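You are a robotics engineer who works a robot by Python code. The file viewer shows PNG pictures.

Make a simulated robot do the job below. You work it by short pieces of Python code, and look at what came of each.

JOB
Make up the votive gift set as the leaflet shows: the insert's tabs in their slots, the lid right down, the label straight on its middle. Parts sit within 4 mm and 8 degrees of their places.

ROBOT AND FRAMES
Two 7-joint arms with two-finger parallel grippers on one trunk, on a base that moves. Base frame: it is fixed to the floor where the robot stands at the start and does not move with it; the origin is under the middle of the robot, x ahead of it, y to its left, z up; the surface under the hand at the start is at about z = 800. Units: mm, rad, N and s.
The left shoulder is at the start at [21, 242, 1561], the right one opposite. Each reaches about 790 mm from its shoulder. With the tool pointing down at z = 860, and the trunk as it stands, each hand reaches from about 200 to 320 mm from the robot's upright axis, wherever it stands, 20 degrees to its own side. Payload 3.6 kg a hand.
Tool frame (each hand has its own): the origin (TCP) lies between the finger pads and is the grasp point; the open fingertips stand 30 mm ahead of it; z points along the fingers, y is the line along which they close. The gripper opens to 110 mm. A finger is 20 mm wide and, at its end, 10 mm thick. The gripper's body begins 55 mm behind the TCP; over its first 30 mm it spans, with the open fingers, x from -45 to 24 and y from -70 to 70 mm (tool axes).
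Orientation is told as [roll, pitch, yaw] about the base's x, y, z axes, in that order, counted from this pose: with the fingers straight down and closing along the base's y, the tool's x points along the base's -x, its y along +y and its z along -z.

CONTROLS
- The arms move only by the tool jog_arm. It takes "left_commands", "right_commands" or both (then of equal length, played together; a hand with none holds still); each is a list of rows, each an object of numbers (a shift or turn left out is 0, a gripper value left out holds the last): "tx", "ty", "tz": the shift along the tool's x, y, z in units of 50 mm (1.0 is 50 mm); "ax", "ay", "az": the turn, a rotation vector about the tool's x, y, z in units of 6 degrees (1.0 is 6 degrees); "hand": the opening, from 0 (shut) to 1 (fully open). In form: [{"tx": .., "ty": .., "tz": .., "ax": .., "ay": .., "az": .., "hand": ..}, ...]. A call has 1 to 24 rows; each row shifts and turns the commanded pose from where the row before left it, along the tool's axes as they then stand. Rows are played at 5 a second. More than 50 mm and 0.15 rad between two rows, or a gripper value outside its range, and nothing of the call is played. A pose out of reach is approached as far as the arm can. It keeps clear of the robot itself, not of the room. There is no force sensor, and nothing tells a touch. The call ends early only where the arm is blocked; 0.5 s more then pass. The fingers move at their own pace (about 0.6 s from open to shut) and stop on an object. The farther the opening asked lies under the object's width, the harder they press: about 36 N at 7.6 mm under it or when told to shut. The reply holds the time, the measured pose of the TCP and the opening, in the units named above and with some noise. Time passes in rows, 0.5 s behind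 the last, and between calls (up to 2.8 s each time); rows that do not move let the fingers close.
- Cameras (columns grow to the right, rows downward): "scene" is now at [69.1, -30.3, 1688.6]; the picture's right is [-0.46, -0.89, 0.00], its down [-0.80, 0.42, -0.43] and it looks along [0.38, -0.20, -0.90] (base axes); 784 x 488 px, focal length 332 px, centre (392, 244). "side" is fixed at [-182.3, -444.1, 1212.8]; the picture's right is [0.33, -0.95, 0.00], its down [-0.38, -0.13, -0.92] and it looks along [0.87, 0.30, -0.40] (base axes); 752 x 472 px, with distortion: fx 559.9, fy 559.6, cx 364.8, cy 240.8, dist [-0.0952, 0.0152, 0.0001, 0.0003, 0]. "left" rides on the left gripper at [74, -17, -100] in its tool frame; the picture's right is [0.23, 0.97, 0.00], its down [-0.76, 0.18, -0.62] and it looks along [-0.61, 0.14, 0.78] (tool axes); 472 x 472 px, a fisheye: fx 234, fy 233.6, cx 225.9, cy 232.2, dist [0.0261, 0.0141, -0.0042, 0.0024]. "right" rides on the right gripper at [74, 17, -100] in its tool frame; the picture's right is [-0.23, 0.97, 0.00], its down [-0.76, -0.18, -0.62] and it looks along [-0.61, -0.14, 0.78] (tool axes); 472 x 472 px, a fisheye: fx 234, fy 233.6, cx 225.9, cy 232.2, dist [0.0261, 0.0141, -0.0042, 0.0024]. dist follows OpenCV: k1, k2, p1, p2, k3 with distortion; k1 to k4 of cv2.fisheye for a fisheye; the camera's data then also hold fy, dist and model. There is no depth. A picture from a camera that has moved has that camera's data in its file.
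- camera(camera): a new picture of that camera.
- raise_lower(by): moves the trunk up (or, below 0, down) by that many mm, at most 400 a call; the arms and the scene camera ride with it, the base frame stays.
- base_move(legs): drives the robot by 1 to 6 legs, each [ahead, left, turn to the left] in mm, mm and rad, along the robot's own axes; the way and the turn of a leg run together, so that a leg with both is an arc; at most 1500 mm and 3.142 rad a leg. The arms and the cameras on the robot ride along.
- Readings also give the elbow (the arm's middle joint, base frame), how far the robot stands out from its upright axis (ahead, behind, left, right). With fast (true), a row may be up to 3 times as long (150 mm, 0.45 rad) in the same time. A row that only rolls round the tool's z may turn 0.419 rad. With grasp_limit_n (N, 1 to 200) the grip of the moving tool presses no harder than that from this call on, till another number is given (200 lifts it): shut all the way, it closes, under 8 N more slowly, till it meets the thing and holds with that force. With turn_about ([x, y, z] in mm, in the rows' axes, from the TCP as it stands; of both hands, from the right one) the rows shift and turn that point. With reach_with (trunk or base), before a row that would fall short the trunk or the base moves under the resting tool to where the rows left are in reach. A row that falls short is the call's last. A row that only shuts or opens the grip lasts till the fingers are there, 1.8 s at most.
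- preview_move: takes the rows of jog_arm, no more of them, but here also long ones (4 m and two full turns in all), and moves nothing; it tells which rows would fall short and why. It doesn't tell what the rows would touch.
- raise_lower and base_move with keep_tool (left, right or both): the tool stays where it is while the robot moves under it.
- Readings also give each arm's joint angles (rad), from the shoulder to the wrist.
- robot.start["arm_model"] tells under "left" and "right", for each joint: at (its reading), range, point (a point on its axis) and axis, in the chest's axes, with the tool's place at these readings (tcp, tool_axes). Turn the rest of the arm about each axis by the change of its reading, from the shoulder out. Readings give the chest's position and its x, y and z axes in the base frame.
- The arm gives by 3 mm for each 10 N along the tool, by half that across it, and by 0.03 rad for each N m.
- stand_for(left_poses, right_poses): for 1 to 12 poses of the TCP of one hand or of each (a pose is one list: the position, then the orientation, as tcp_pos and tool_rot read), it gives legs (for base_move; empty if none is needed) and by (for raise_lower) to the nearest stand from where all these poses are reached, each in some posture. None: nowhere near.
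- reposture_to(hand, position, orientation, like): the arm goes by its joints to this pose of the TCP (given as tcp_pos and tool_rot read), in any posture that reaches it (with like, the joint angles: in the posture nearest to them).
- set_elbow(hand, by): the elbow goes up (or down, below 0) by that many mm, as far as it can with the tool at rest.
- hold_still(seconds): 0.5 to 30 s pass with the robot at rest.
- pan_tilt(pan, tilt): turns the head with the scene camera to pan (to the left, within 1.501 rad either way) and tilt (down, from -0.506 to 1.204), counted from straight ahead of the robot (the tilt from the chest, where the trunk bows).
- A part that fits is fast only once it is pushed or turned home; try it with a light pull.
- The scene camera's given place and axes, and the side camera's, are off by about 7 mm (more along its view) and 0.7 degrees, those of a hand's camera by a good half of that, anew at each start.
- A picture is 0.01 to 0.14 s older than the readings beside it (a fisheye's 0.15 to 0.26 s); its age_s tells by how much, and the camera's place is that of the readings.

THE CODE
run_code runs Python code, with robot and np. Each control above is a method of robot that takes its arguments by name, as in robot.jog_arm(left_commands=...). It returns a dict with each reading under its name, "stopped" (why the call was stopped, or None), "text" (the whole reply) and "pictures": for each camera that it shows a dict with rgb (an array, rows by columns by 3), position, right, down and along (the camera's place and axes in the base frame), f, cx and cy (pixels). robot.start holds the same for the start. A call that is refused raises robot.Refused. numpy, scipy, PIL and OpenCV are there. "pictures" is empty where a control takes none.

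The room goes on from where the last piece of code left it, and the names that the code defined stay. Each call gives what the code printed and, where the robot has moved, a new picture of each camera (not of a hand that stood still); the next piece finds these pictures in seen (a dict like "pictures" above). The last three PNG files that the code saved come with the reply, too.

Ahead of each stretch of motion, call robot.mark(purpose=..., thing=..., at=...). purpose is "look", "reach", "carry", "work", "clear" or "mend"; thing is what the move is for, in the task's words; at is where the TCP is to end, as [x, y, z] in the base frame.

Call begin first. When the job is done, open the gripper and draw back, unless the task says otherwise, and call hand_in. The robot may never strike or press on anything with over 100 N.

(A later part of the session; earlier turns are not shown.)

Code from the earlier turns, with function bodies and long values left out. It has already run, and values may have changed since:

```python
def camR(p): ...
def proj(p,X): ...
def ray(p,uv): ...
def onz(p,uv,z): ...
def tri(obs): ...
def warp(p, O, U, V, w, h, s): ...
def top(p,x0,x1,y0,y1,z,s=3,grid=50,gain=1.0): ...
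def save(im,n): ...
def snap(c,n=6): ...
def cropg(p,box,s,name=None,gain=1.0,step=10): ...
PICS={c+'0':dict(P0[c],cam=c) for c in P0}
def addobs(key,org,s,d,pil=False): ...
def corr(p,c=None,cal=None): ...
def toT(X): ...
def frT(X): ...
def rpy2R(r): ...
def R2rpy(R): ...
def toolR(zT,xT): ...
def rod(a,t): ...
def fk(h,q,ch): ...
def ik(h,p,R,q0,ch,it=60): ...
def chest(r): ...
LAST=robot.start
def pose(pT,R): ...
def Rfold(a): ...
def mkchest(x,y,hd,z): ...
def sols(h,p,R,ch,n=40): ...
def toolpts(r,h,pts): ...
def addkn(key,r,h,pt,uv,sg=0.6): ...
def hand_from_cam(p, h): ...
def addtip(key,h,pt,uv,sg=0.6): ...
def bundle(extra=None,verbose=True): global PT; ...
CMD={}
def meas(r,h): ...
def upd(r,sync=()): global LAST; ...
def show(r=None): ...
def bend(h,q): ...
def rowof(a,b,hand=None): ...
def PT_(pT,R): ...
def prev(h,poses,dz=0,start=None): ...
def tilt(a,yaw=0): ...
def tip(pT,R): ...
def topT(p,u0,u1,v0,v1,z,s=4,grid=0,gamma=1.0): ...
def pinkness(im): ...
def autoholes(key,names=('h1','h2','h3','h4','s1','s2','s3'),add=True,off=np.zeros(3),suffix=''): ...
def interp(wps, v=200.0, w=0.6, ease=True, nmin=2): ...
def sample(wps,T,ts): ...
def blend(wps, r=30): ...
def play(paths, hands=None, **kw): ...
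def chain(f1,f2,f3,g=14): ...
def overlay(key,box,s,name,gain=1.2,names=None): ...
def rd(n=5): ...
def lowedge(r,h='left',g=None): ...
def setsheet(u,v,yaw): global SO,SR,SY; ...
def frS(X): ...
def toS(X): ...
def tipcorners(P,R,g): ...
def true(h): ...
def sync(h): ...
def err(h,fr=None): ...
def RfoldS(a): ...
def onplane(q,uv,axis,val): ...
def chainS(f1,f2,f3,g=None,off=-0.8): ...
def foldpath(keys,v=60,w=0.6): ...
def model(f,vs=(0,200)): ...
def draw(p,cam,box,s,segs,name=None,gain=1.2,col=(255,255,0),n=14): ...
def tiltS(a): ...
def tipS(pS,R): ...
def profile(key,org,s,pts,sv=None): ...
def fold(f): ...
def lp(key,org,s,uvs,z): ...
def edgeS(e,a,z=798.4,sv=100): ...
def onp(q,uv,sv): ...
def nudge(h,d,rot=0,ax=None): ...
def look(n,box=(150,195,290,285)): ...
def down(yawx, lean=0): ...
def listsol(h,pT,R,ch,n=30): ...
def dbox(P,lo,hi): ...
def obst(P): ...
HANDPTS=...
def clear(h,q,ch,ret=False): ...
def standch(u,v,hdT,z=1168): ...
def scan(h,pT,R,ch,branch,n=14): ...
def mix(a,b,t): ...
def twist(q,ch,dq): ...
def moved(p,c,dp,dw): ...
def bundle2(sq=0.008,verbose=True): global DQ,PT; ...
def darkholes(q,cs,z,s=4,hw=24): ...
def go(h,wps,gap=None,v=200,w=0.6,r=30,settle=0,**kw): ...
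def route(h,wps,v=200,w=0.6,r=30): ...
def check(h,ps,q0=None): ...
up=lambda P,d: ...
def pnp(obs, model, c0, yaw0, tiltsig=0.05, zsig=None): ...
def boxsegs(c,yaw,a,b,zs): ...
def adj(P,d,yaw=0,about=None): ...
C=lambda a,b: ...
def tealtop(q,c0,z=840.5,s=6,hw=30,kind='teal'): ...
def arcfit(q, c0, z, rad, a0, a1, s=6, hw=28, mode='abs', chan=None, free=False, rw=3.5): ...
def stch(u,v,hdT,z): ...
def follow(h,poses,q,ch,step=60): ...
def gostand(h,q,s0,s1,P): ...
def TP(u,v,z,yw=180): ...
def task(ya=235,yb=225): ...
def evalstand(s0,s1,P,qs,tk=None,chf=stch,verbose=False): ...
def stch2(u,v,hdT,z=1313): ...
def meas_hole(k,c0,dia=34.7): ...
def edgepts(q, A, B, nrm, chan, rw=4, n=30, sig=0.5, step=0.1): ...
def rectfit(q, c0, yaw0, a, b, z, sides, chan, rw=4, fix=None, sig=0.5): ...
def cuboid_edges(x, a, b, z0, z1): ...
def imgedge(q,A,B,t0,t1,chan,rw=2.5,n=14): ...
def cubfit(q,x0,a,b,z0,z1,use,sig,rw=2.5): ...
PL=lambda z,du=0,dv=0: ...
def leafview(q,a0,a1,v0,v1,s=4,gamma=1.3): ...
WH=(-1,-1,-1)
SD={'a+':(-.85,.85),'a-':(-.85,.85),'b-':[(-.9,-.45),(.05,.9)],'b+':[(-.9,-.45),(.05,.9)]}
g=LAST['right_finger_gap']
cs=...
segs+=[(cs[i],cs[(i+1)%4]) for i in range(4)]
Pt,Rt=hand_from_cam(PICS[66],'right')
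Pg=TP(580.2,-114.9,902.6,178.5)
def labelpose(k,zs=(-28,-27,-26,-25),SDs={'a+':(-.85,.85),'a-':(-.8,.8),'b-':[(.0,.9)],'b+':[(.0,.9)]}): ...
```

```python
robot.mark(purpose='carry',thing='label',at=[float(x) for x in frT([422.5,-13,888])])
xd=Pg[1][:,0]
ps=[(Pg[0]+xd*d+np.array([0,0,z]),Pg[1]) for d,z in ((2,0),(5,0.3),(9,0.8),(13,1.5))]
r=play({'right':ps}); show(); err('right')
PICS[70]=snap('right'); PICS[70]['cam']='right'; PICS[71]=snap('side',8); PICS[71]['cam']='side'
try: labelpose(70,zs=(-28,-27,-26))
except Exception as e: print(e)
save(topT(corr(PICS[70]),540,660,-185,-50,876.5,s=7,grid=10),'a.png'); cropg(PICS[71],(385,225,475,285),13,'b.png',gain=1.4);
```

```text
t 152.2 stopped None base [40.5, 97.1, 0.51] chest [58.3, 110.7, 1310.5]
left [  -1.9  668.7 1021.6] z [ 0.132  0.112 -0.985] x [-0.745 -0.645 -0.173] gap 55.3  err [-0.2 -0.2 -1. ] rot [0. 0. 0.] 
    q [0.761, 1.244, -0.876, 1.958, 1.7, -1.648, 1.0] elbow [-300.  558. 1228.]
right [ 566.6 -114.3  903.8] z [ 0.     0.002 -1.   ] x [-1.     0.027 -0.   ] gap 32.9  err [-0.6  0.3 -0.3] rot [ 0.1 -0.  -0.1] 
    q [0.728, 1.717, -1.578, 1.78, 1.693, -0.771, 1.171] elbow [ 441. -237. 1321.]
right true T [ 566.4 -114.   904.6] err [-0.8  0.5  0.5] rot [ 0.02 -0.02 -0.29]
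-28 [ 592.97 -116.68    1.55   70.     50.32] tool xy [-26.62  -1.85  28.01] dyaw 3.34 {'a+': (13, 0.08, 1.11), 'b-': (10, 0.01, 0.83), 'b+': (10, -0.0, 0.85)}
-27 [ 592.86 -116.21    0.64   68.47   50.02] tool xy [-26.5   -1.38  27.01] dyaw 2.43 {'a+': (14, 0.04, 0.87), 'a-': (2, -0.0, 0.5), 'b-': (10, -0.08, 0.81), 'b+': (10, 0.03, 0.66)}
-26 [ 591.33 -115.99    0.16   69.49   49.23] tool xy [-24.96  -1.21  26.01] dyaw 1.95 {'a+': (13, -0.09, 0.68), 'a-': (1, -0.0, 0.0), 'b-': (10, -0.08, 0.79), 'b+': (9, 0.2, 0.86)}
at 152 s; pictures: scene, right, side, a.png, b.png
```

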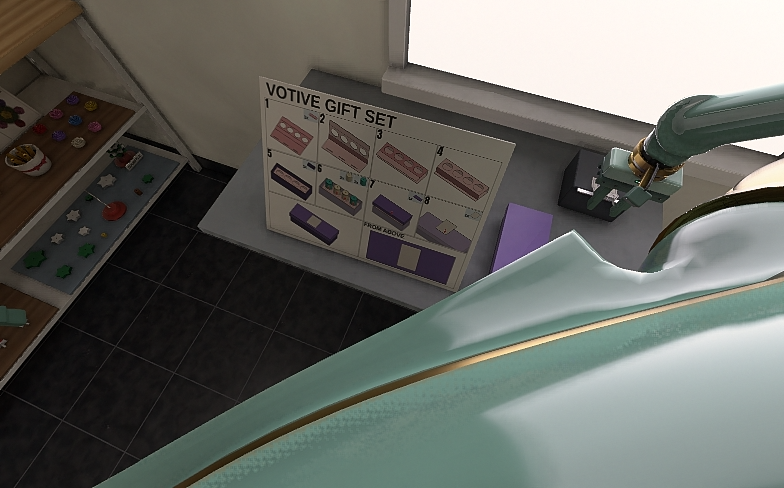

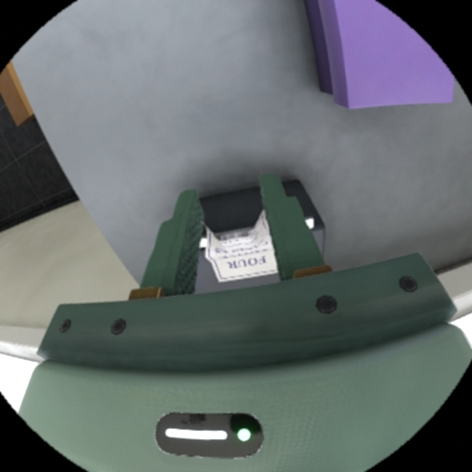

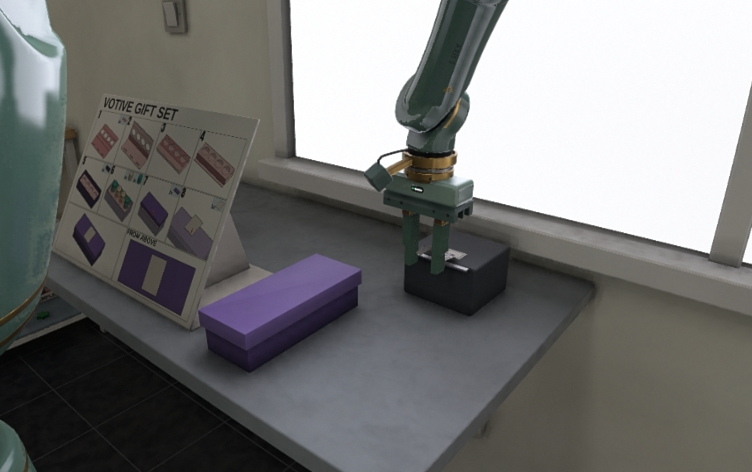

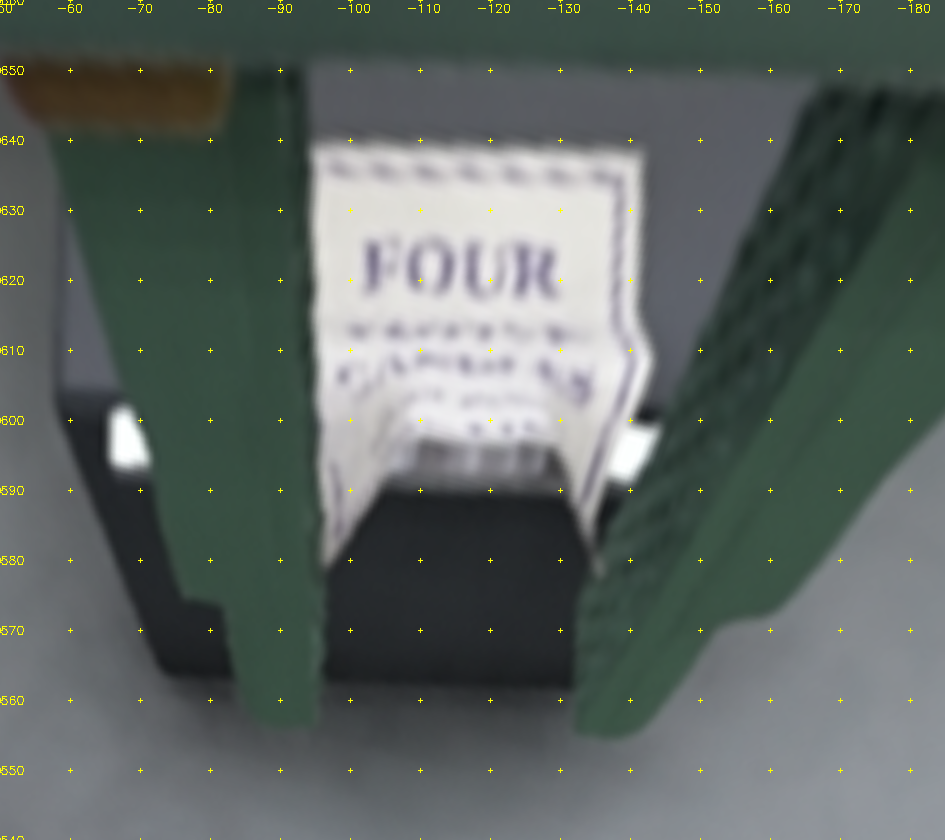

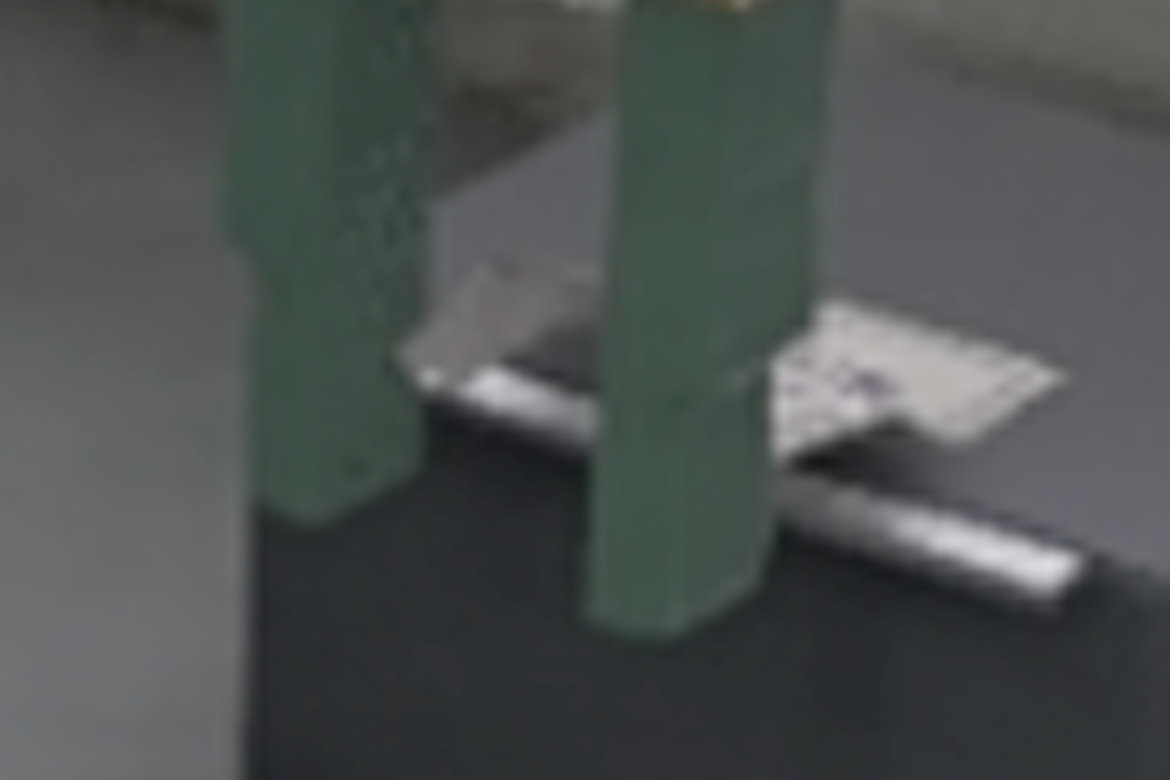

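```python
robot.mark(purpose='mend',thing='label',at=[float(x) for x in CMD['right'][0]])
P=CMD['right']
r=play({'right':[P]},{'right':66}); show()
r=robot.hold_still(seconds=0.5); upd(r)
PICS[72]=snap('right'); PICS[72]['cam']='right'; PICS[73]=snap('side',8); PICS[73]['cam']='side'
save(topT(corr(PICS[72]),540,660,-185,-50,875.5,s=7,grid=10),'a.png'); cropg(PICS[73],(385,225,475,285),13,'b.png',gain=1.4);
```

```text
t 152.7 stopped None base [40.5, 97.1, 0.51] chest [58.3, 110.7, 1310.5]
left [  -1.9  668.6 1021.6] z [ 0.132  0.112 -0.985] x [-0.745 -0.645 -0.173] gap 55.3  err [-0.1 -0.3 -1. ] rot [0. 0. 0.] 
    q [0.761, 1.244, -0.876, 1.958, 1.7, -1.648, 1.0] elbow [-300.  558. 1228.]
right [ 565.7 -115.7  905.4] z [-0.002  0.002 -1.   ] x [-1.     0.027  0.002] gap 66.1  err [-1.5 -1.2  1.3] rot [ 0.1  0.1 -0.1] 
    q [0.726, 1.719, -1.578, 1.782, 1.689, -0.77, 1.173] elbow [ 439. -242. 1320.]
at 153 s; pictures: scene, right, side, a.png, b.png
```

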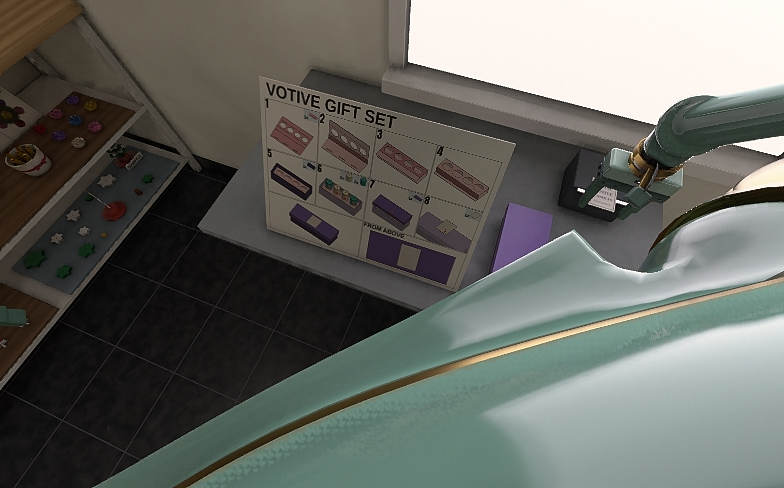

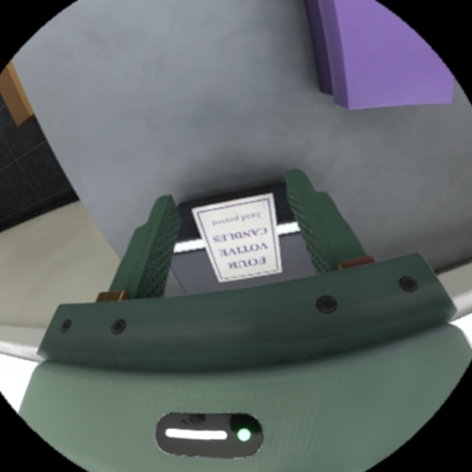

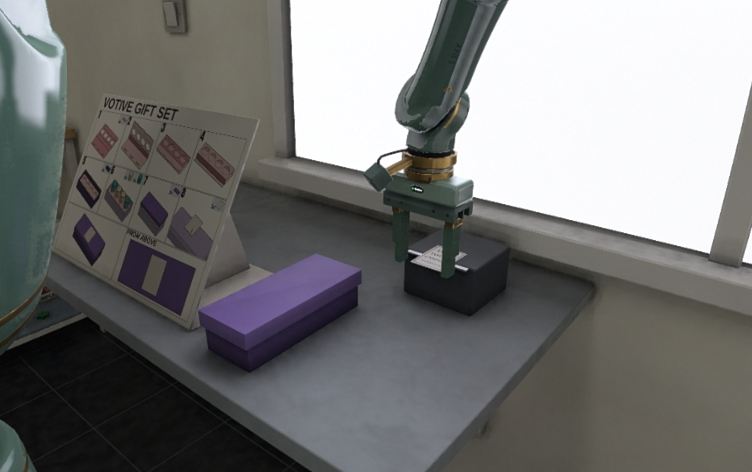

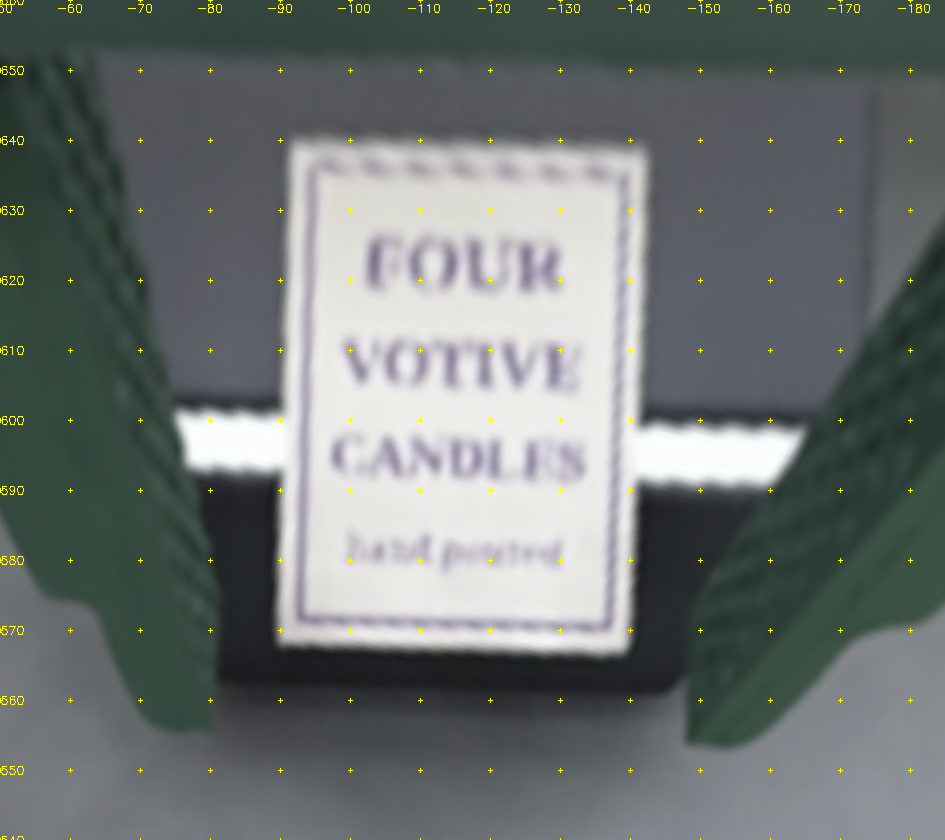

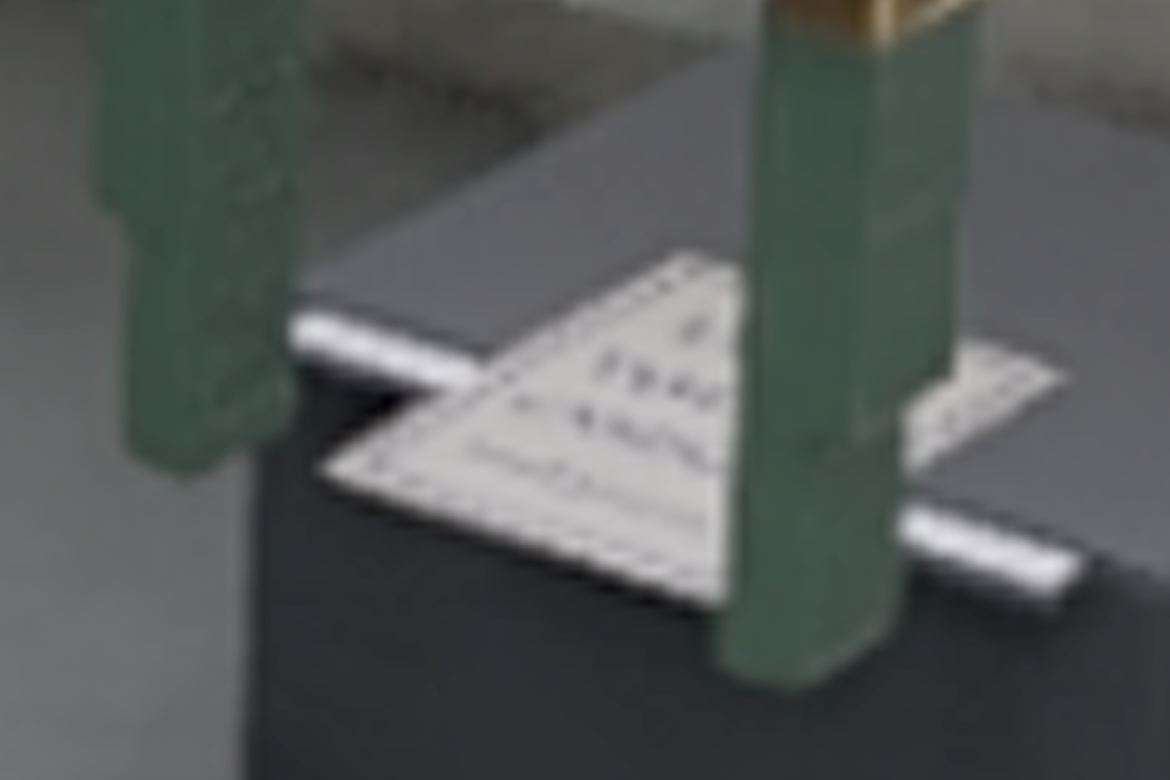

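```python
_obst0=obst
def obst(P):
    d=_obst0(P); d['box']=dbox(P,[313,-35,700],[532,55,858]); d['disp']=dbox(P,[592,-175,700],[722,-57,876]); return d
def flatR(hd,al,side):
    # tool z heading hd (T-angle), pitched down by al; side=+1: camera to the tool's left, -1: right
    h=np.radians(hd); a=np.radians(al); z=np.array([np.cos(h)*np.cos(a),np.sin(h)*np.cos(a),-np.sin(a)]); x=side*np.array([-np.sin(h),np.cos(h),0])
    return toolR(z,x)
def tipP(u,v,z,R): return (frT([u,v,z])-30*R[:,2],R)
def clear2(h,q,ch):
    P,R,pts,axs=fk(h,q,ch); S_,E,W=pts[1],pts[3],pts[5]
    sp=[(E,58)]+[(E+(W-E)*t,44-10*t) for t in np.linspace(0,1,9)]+[(W,52),(W+45*R[:,2],36),(P+R@np.array([80,17,-108]),26)]+[(P+R@x,0) for x in HANDPTS if x[2]<-40]
    X=toT(np.array([s[0] for s in sp])); r=np.array([s[1] for s in sp]); d=obst(X)
    m={k:(v-r).min() for k,v in d.items()}; k=min(m,key=m.get); return (round(m[k]),k)
print(np.array(HANDPTS).round().tolist())
ch=chest(LAST)
for side in (-1,1):
    seq=[('back',(frT([540,-116,912]),CMD['right'][1])),('pre',tipP(550,-115,883,flatR(-1.7,10,side))),('pick',tipP(584,-115.5,877,flatR(-1.7,10,side))),('peel',tipP(597,-116,925,flatR(-1.7,35,side))),
         ('mid',tipP(520,-70,935,flatR(45,32,side))),('hov',tipP(422,-5,910,flatR(90,30,side))),('place',tipP(422,-10,869,flatR(90,30,side))),('back',tipP(422,-50,880,flatR(90,30,side))),('press',tipP(422,10,858,flatR(90,60,side)))]
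    q=np.array(LAST['right_joint angles']); a=CMD['right']; print('side',side); allp=[]
    for name,b in seq:
        mc=(999,''); me=0
        for t in np.linspace(0,1,16)[1:]:
            p=mix(a,b,t); q,e=ik('right',p[0],p[1],q,ch); me=max(me,e); mc=min(mc,clear2('right',q,ch))
        allp+=[mix(a,b,0.5),b]; a=b
        print('  ',name,round(me,1),mc,q.round(2),'elbow',toT(fk('right',q,ch)[2][3]).round(),'bend',bend('right',q).round())
    print(prev('right',allp))
```

```text
[[-24.0, -66.0, -55.0], [-24.0, -66.0, -80.0], [-24.0, -66.0, -105.0], [-24.0, -33.0, -55.0], [-24.0, -33.0, -80.0], [-24.0, -33.0, -105.0], [-24.0, 0.0, -55.0], [-24.0, 0.0, -80.0], [-24.0, 0.0, -105.0], [-24.0, 33.0, -55.0], [-24.0, 33.0, -80.0], [-24.0, 33.0, -105.0], [-24.0, 66.0, -55.0], [-24.0, 66.0, -80.0], [-24.0, 66.0, -105.0], [24.0, -66.0, -55.0], [24.0, -66.0, -80.0], [24.0, -66.0, -105.0], [24.0, -33.0, -55.0], [24.0, -33.0, -80.0], [24.0, -33.0, -105.0], [24.0, 0.0, -55.0], [24.0, 0.0, -80.0], [24.0, 0.0, -105.0], [24.0, 33.0, -55.0], [24.0, 33.0, -80.0], [24.0, 33.0, -105.0], [24.0, 66.0, -55.0], [24.0, 66.0, -80.0], [24.0, 66.0, -105.0], [-45.0, -17.0, -60.0], [-45.0, -17.0, -105.0], [-45.0, 17.0, -60.0], [-45.0, 17.0, -105.0]]
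side -1
   back 0.0 (84, 'disp') [ 0.71  1.77 -1.6   1.89  1.6  -0.74  1.26] elbow [ 431. -245. 1337.] bend 36.0
   pre 0.0 (23, 'box') [ 0.35  1.21 -1.88  1.81  0.31 -2.41  2.16] elbow [ 444. -187. 1177.] bend 108.0
   pick 0.0 (27, 'table') [ 0.45  1.22 -1.94  1.74  0.23 -2.24  2.08] elbow [ 451. -180. 1183.] bend 103.0
   peel 0.0 (33, 'table') [ 0.73  1.68 -1.95  2.13  0.01 -1.43  1.42] elbow [ 438. -240. 1309.] bend 69.0
   mid 0.0 (84, 'box') [ 0.53  1.76 -2.04  2.06 -1.07 -1.2   1.53] elbow [ 427. -250. 1334.] bend 58.0
   hov 0.0 (85, 'box') [ 0.45  1.66 -1.91  1.9  -1.95 -0.98  1.65] elbow [ 441. -237. 1306.] bend 48.0
   place 0.0 (54, 'table') [ 0.43  1.52 -1.94  1.75 -1.87 -1.06  1.65] elbow [ 448. -224. 1266.] bend 52.0
   back 0.0 (55, 'table') [ 0.39  1.56 -1.98  1.7  -1.88 -1.2   1.72] elbow [ 444. -231. 1278.] bend 59.0
   press 0.1 (63, 'box') [ 0.42  1.65 -1.63  2.12 -0.58 -0.19 -0.02] elbow [ 446. -231. 1306.] bend 9.0
every row is in reach
side 1
   back 0.0 (84, 'disp') [ 0.71  1.77 -1.6   1.89  1.6  -0.74  1.26] elbow [ 431. -245. 1337.] bend 36.0
   pre 575.6 (92, 'disp') [ 2.47  2.55 -2.55  2.37 -1.09 -1.6   2.98] elbow [ 255. -258. 1108.] bend 77.0
   pick 567.9 (119, 'leaf') [ 2.53  2.55 -2.55  2.17 -1.12 -1.19  2.98] elbow [ 263. -249. 1100.] bend 58.0
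   peel 487.1 (96, 'leaf') [ 2.3   2.55 -2.55  2.14  0.06 -0.95  2.98] elbow [ 233. -282. 1136.] bend 47.0
   mid 86.9 (106, 'disp') [ 1.88  2.55 -2.55  2.05 -0.47  0.11  2.82] elbow [ 197. -323. 1225.] bend 5.0
   hov 26.9 (93, 'box') [ 2.09  2.55 -2.55  1.9  -1.24  1.    2.63] elbow [ 212. -306. 1177.] bend 49.0
   place 72.0 (88, 'table') [ 2.21  2.55 -2.55  1.76 -1.3   1.07  2.54] elbow [ 223. -294. 1154.] bend 52.0
   back 69.4 (81, 'table') [ 2.12  2.55 -2.55  1.7  -1.2   1.15  2.41] elbow [ 215. -304. 1172.] bend 56.0
   press 165.5 (68, 'leaf') [ 2.44  2.55 -2.55  2.15 -2.54  1.55  2.98] elbow [ 251. -262. 1112.] bend 74.0
every row is in reach
at 153 s; pictures: scene, side
```

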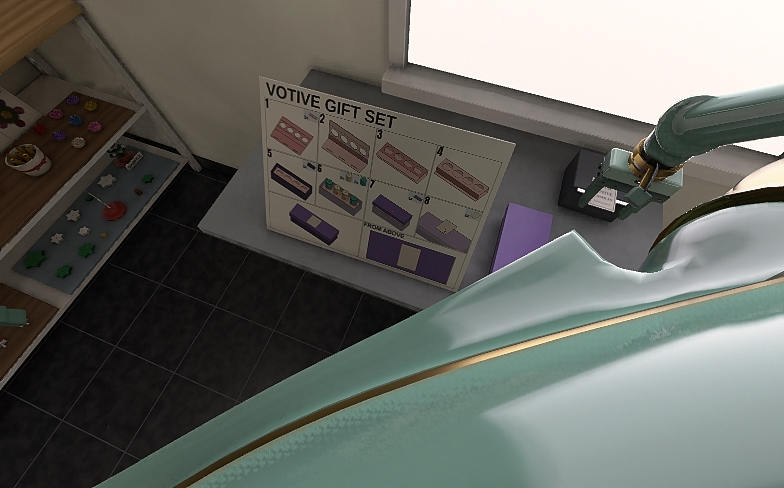

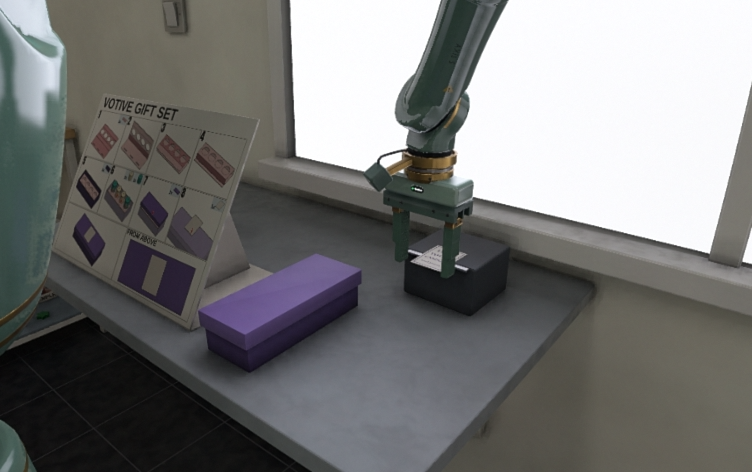

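```python
Rp=flatR(-1.7,15,-1); R0=CMD['right'][1]
A=(frT([542,-114.5,910]),R0); B=tipP(548,-114.4,884,Rp); C=tipP(562,-114.8,880.5,Rp)
M=mix(A,B,0.5); M=(M[0]+frT([-6,-8,6]),M[1])
ps=route('right',[mix(A,M,0.12),M,B,C],v=130,w=0.66,r=0); ps+=[ps[-1]]*2
for p_ in ps:
    tips=[toT(p_[0]+p_[1]@np.array([x,y,30])) for x in (-10,10) for y in (-27,27)]
    print(toT(p_[0]+30*p_[1][:,2]).round(),'max u',round(max(t[0] for t in tips)),end=' | ')
q=np.array(LAST['right_joint angles']); cl=[]
for p_ in ps: q,e=ik('right',p_[0],p_[1],q,ch); cl.append(clear2('right',q,ch))
print(min(cl),q.round(2))
gs=[66]*2+[30]*(len(ps)-2)
if check('right',ps) and min(cl)[0]>12:
    robot.mark(purpose='reach',thing='label',at=[float(x) for x in tipP(583,-115.4,877.5,Rp)[0]])
    r=play({'right':ps},{'right':gs},grasp_limit_n=200); show(); err('right')
    PICS[74]=snap('right'); PICS[74]['cam']='right'; PICS[75]=snap('side',8); PICS[75]['cam']='side'
    cropg(PICS[74],(130,130,330,300),6,'a.png',gain=1.3); cropg(PICS[75],(340,200,480,310),8,'b.png',gain=1.4)
```

```text
[ 556. -116.  877.] max u 566 | [ 542. -118.  880.] max u 554 | [ 542. -121.  880.] max u 556 | [ 542. -123.  880.] max u 557 | [ 542. -126.  881.] max u 559 | [ 542. -128.  881.] max u 560 | [ 542. -129.  882.] max u 560 | [ 542. -130.  884.] max u 560 | [ 543. -130.  884.] max u 561 | [ 544. -129.  884.] max u 562 | [ 545. -127.  884.] max u 562 | [ 546. -125.  884.] max u 562 | [ 547. -123.  884.] max u 561 | [ 548. -120.  884.] max u 559 | [ 548. -117.  884.] max u 558 | [ 550. -114.  884.] max u 557 | [ 562. -115.  880.] max u 569 | [ 562. -115.  880.] max u 569 | [ 562. -115.  880.] max u 569 | (32, 'box') [ 0.42  1.27 -1.92  1.86  0.21 -2.21  2.02]
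19 rows; every row is in reach ; min clear (32, 'box') end (39, 'table') [ 0.42  1.27 -1.92  1.86  0.21 -2.21  2.02]
t 157.2 stopped None base [40.5, 97.1, 0.51] chest [57.4, 108.3, 1312.4]
left [  -2.   668.7 1021.6] z [ 0.132  0.112 -0.985] x [-0.927 -0.339 -0.163] gap 55.3  err [-0.3 -0.2 -1. ] rot [  2.7   2.3 -20.2] 
    q [0.759, 1.243, -0.878, 1.957, 1.696, -1.646, 1.0] elbow [-301.  559. 1230.]
right [ 532.8 -114.8  887.3] z [ 0.966 -0.03  -0.258] x [-0.119 -0.933 -0.338] gap 30.1  err [-0.2 -0.9 -1. ] rot [19.8 -0.7 -5.4] 
    q [0.478, 1.257, -1.99, 1.857, 0.244, -2.239, 2.054] elbow [ 457. -187. 1195.]
right true T [ 532.9 -115.2  888. ] err [-0.2 -1.2 -0.3] rot [ 0.15 -0.11 -0.18]
at 157 s; pictures: scene, right, side, a.png, b.png
```

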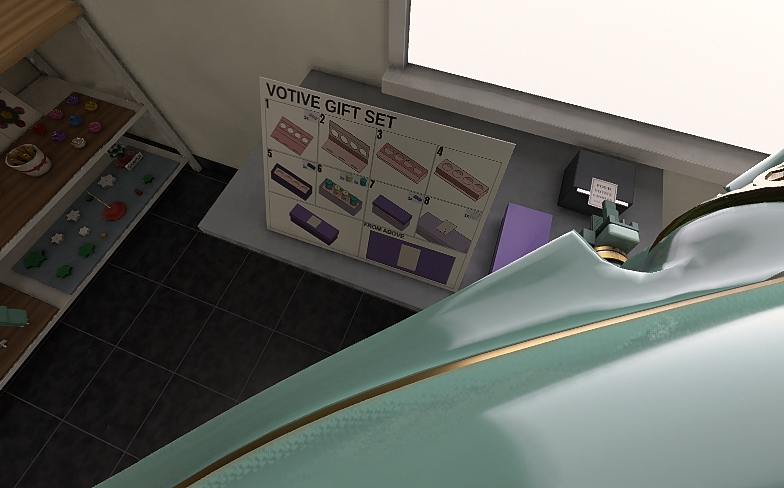

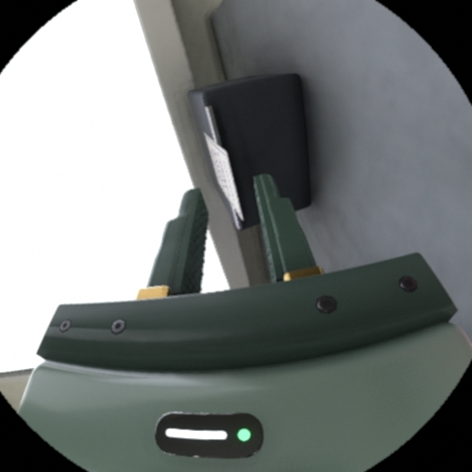

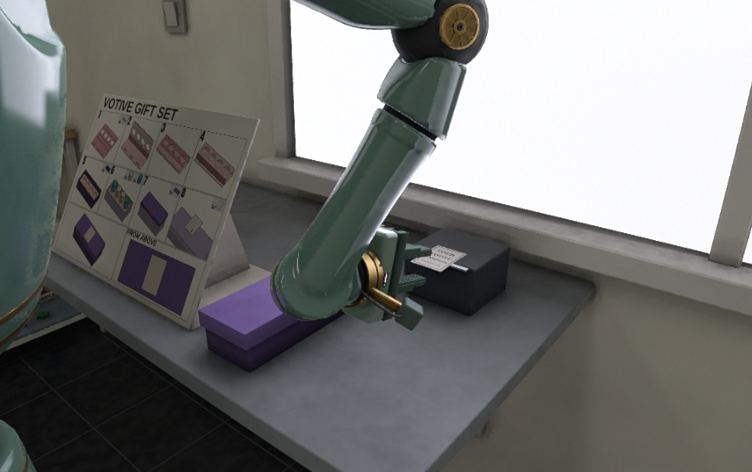

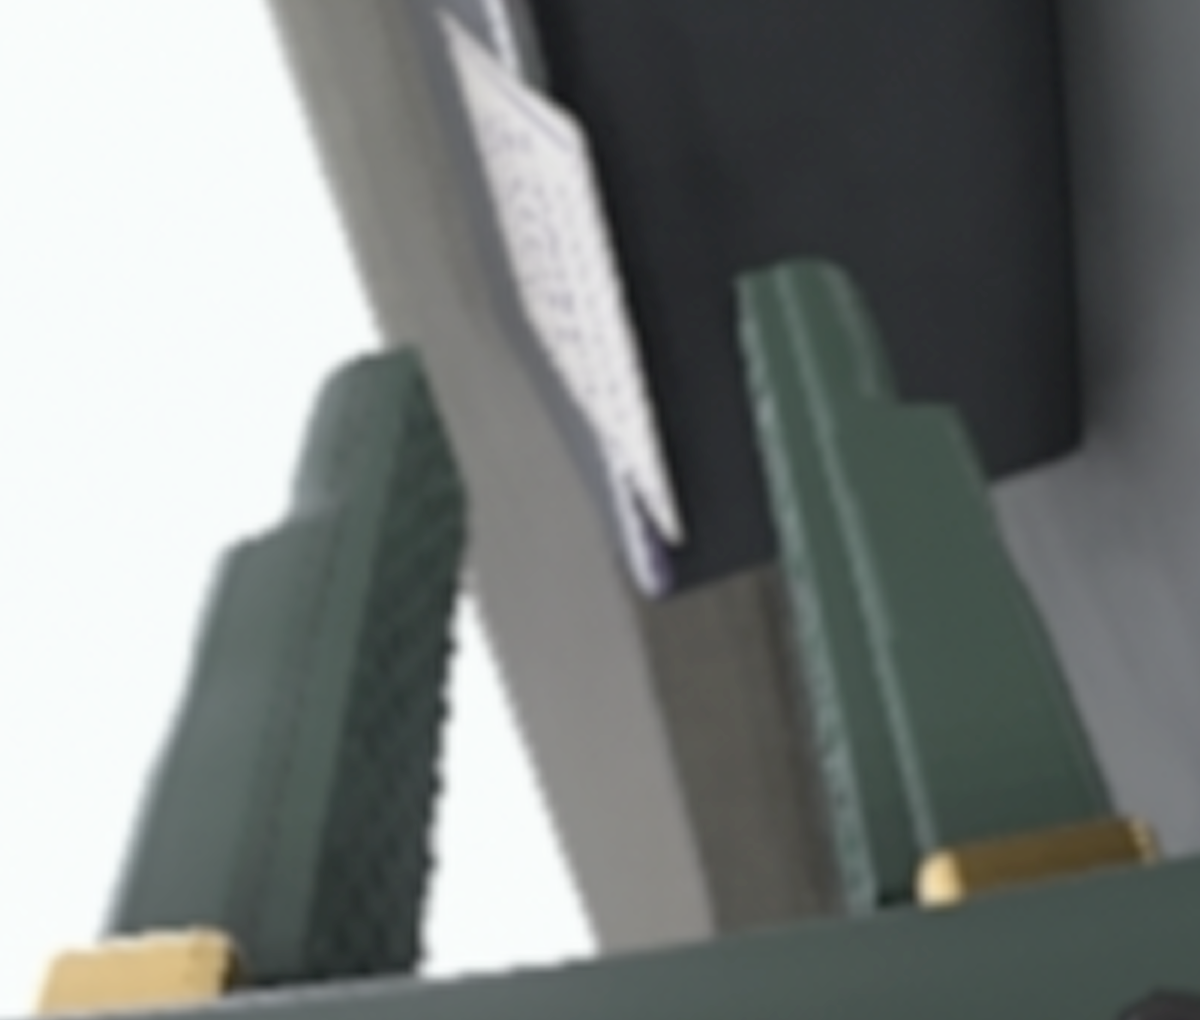

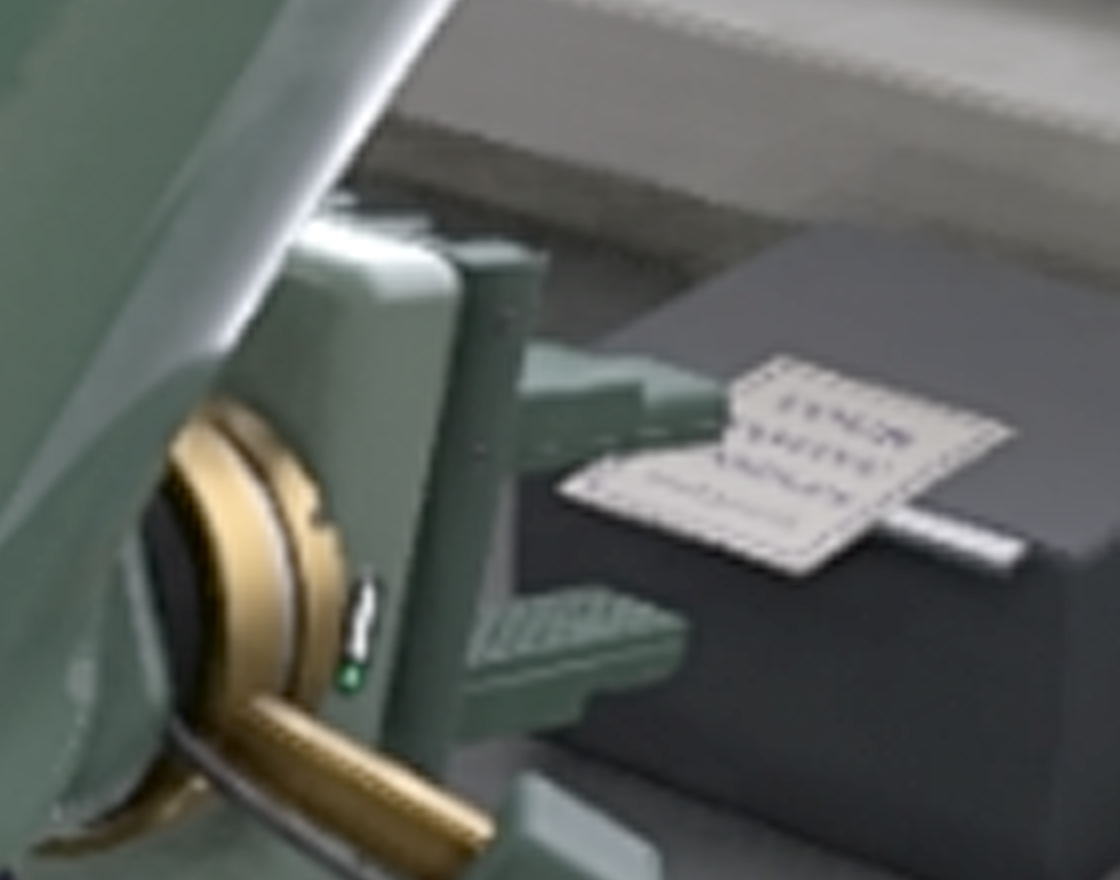

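```python
R0=np.diag([-1.,1,-1]); show()
qh=corr(PICS[74]); qs=corr(PICS[75])
hpx=lambda x,y:(130+x/6,130+y/6); spx=lambda x,y:(340+x/8,200+y/8)
for name,a_,b_ in (('NR',hpx(581,128),spx(799,576)),('NL',hpx(683,545),spx(556,489)),('FR',hpx(440,15),spx(1017,431)),('FL',hpx(527,320),spx(781,353))):
    print(name,tri([(qh,a_),(qs,b_)]), toT(onz(qs,b_,875)).round(1))
```

```text
t 157.2 stopped None base [40.5, 97.1, 0.51] chest [57.4, 108.3, 1312.4]
left [  -2.   668.7 1021.6] z [ 0.132  0.112 -0.985] x [-0.745 -0.645 -0.173] gap 55.3  err [-0.3 -0.2 -1. ] rot [0. 0. 0.] 
    q [0.759, 1.243, -0.878, 1.957, 1.696, -1.646, 1.0] elbow [-301.  559. 1230.]
right [ 532.8 -114.8  887.3] z [ 0.966 -0.03  -0.258] x [-0.031 -1.     0.   ] gap 30.1  err [-0.2 -0.9 -1. ] rot [-0.  -0.1 -0.1] 
    q [0.478, 1.257, -1.99, 1.857, 0.244, -2.239, 2.054] elbow [ 457. -187. 1195.]
NR (array([ 485.996, -317.876,  875.502]), [array([-0.1,  0.4]), array([0.1, 0.1])]) [ 564.1 -141.5  875. ]
NL (array([ 508.18 , -270.432,  874.353]), [array([0.6, 1.3]), array([ 0.7, -0. ])]) [566.7 -90.3 875. ]
FR (array([ 555.285, -342.192,  876.638]), [array([ 0.2, -0.6]), array([-0.3, -0.3])]) [ 639.  -141.9  875. ]
FL (array([ 573.13 , -295.346,  877.099]), [array([0. , 0.2]), array([0.1, 0. ])]) [642.3 -90.  875. ]
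at 157 s; pictures: none, as the robot has not moved
```

```python
Pk=tipP(582.5,-114.8,878.0,Rp)
ps=route('right',[Pk],v=60)
r=play({'right':ps},{'right':[30,30,24][:len(ps)]})
r=play({'right':[Pk]},{'right':0}); r=robot.hold_still(seconds=0.5); upd(r); show(); err('right')
PICS[76]=snap('right'); PICS[76]['cam']='right'; PICS[77]=snap('side',8); PICS[77]['cam']='side'
cropg(PICS[76],(140,100,320,260),6,'a.png',gain=1.3); cropg(PICS[77],(380,215,480,295),11,'b.png',gain=1.4);
```

```text
t 159.5 stopped None base [40.5, 97.1, 0.51] chest [57.5, 108.4, 1312.4]
left [  -1.9  668.7 1021.5] z [ 0.132  0.112 -0.985] x [-0.745 -0.645 -0.173] gap 55.3  err [-0.2 -0.2 -1.1] rot [0. 0. 0.] 
    q [0.759, 1.243, -0.878, 1.957, 1.696, -1.646, 1.0] elbow [-301.  559. 1230.]
right [ 552.1 -114.3  884.2] z [ 0.965 -0.032 -0.261] x [-0.033 -0.999  0.   ] gap 0.4  err [-1.4 -0.3 -1.6] rot [ 0.   0.1 -0.2] 
    q [0.522, 1.265, -2.002, 1.815, 0.202, -2.14, 2.0] elbow [ 460. -187. 1198.]
right true T [ 551.  -113.5  884.8] err [-2.5  0.4 -1. ] rot [ 0.15  0.12 -0.26]
at 160 s; pictures: scene, right, side, a.png, b.png
```

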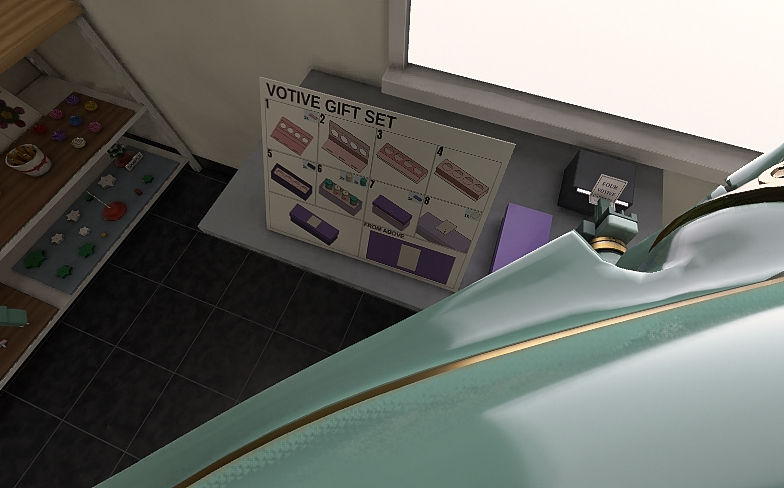

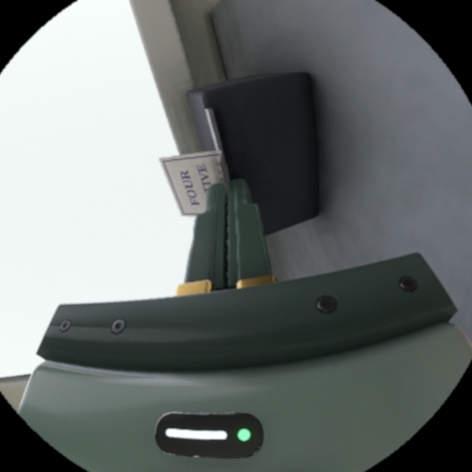

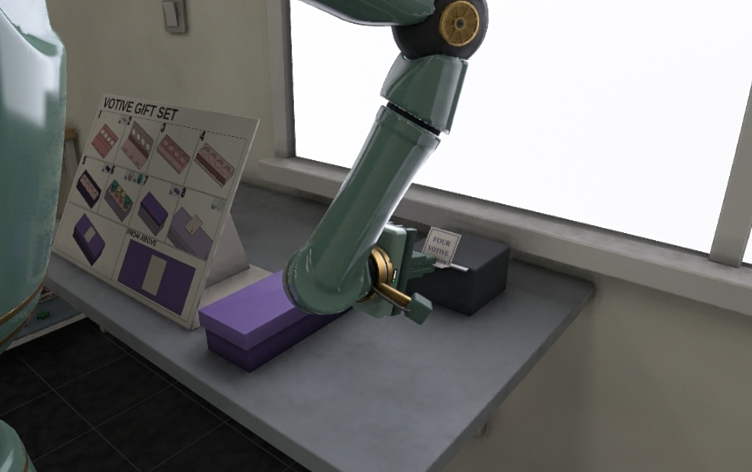

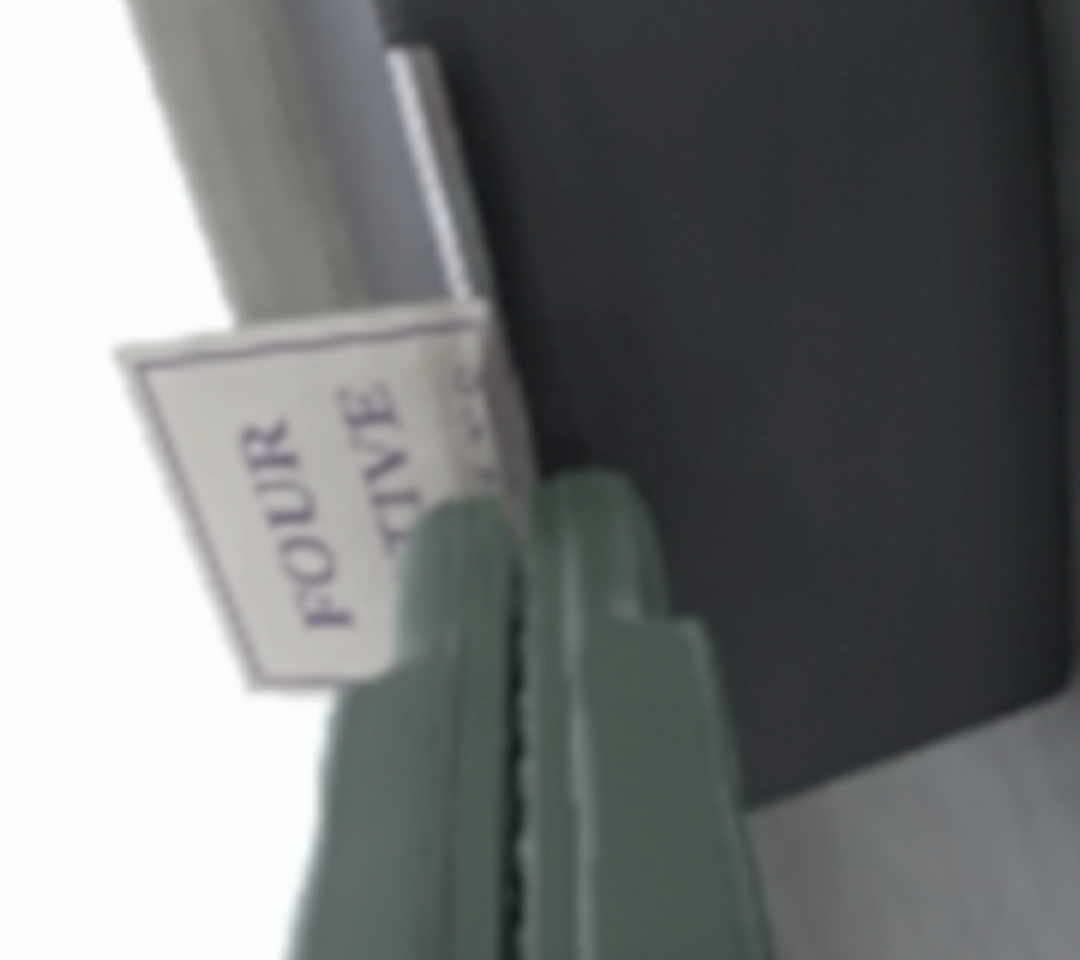

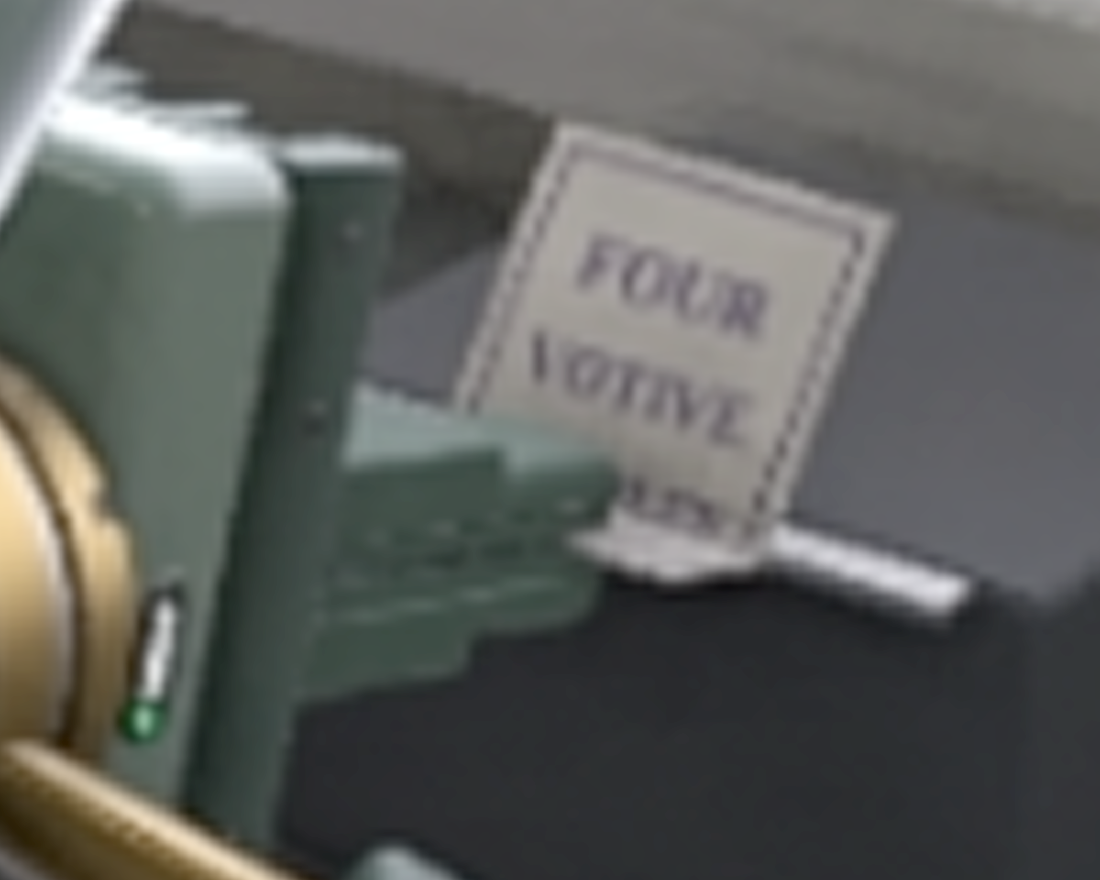

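```python
qh=corr(PICS[76]); qs=corr(PICS[77])
hpx=lambda x,y:(140+x/6,100+y/6); spx=lambda x,y:(380+x/11,215+y/11)
for name,a_,b_ in (('FR',hpx(115,347),spx(891,215)),('FL',hpx(250,692),spx(560,120)),('kink',hpx(488,300),spx(768,560))):
    X,e=tri([(qh,a_),(qs,b_)]); print(name,toT(X).round(1),e)
robot.mark(purpose='carry',thing='label',at=[float(x) for x in tipP(422.5,-11,869,flatR(90,25,-1))[0]])
ps=route('right',[tipP(578,-114.8,890,Rp),tipP(562,-112,908,Rp)],v=80,r=8); ps+=[ps[-1]]*2
r=play({'right':ps}); show(); err('right')
PICS[78]=snap('right'); PICS[78]['cam']='right'; PICS[79]=snap('side',8); PICS[79]['cam']='side'
cropg(PICS[78],(140,100,320,260),6,'a.png',gain=1.3); cropg(PICS[79],(370,200,470,280),11,'b.png',gain=1.4);
```

```text
FR [ 618.9 -140.5  911.4] [array([-0. ,  0.4]), array([0.2, 0.1])]
FL [619.7 -91.  911.7] [array([0.2, 0.8]), array([0.5, 0.1])]
kink [ 594.  -139.2  872.4] [array([ 0.2, -0.7]), array([-0.3, -0.2])]
t 160.8 stopped None base [40.5, 97.1, 0.51] chest [57.5, 108.4, 1312.4]
left [  -1.9  668.7 1021.5] z [ 0.132  0.112 -0.985] x [-0.745 -0.645 -0.173] gap 55.3  err [-0.2 -0.2 -1.1] rot [0. 0. 0.] 
    q [0.759, 1.243, -0.878, 1.957, 1.696, -1.646, 1.0] elbow [-301.  559. 1230.]
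right [ 531.7 -110.4  915.1] z [ 0.964 -0.031 -0.263] x [-0.032 -0.999  0.   ] gap 0.4  err [-1.3  0.7 -0.7] rot [ 0.   0.2 -0.1] 
    q [0.492, 1.337, -1.967, 1.972, 0.23, -2.255, 2.005] elbow [ 459. -200. 1215.]
right true T [ 532.3 -110.3  916.1] err [-0.8  0.8  0.3] rot [ 0.23  0.06 -0.24]
at 161 s; pictures: scene, right, side, a.png, b.png
```

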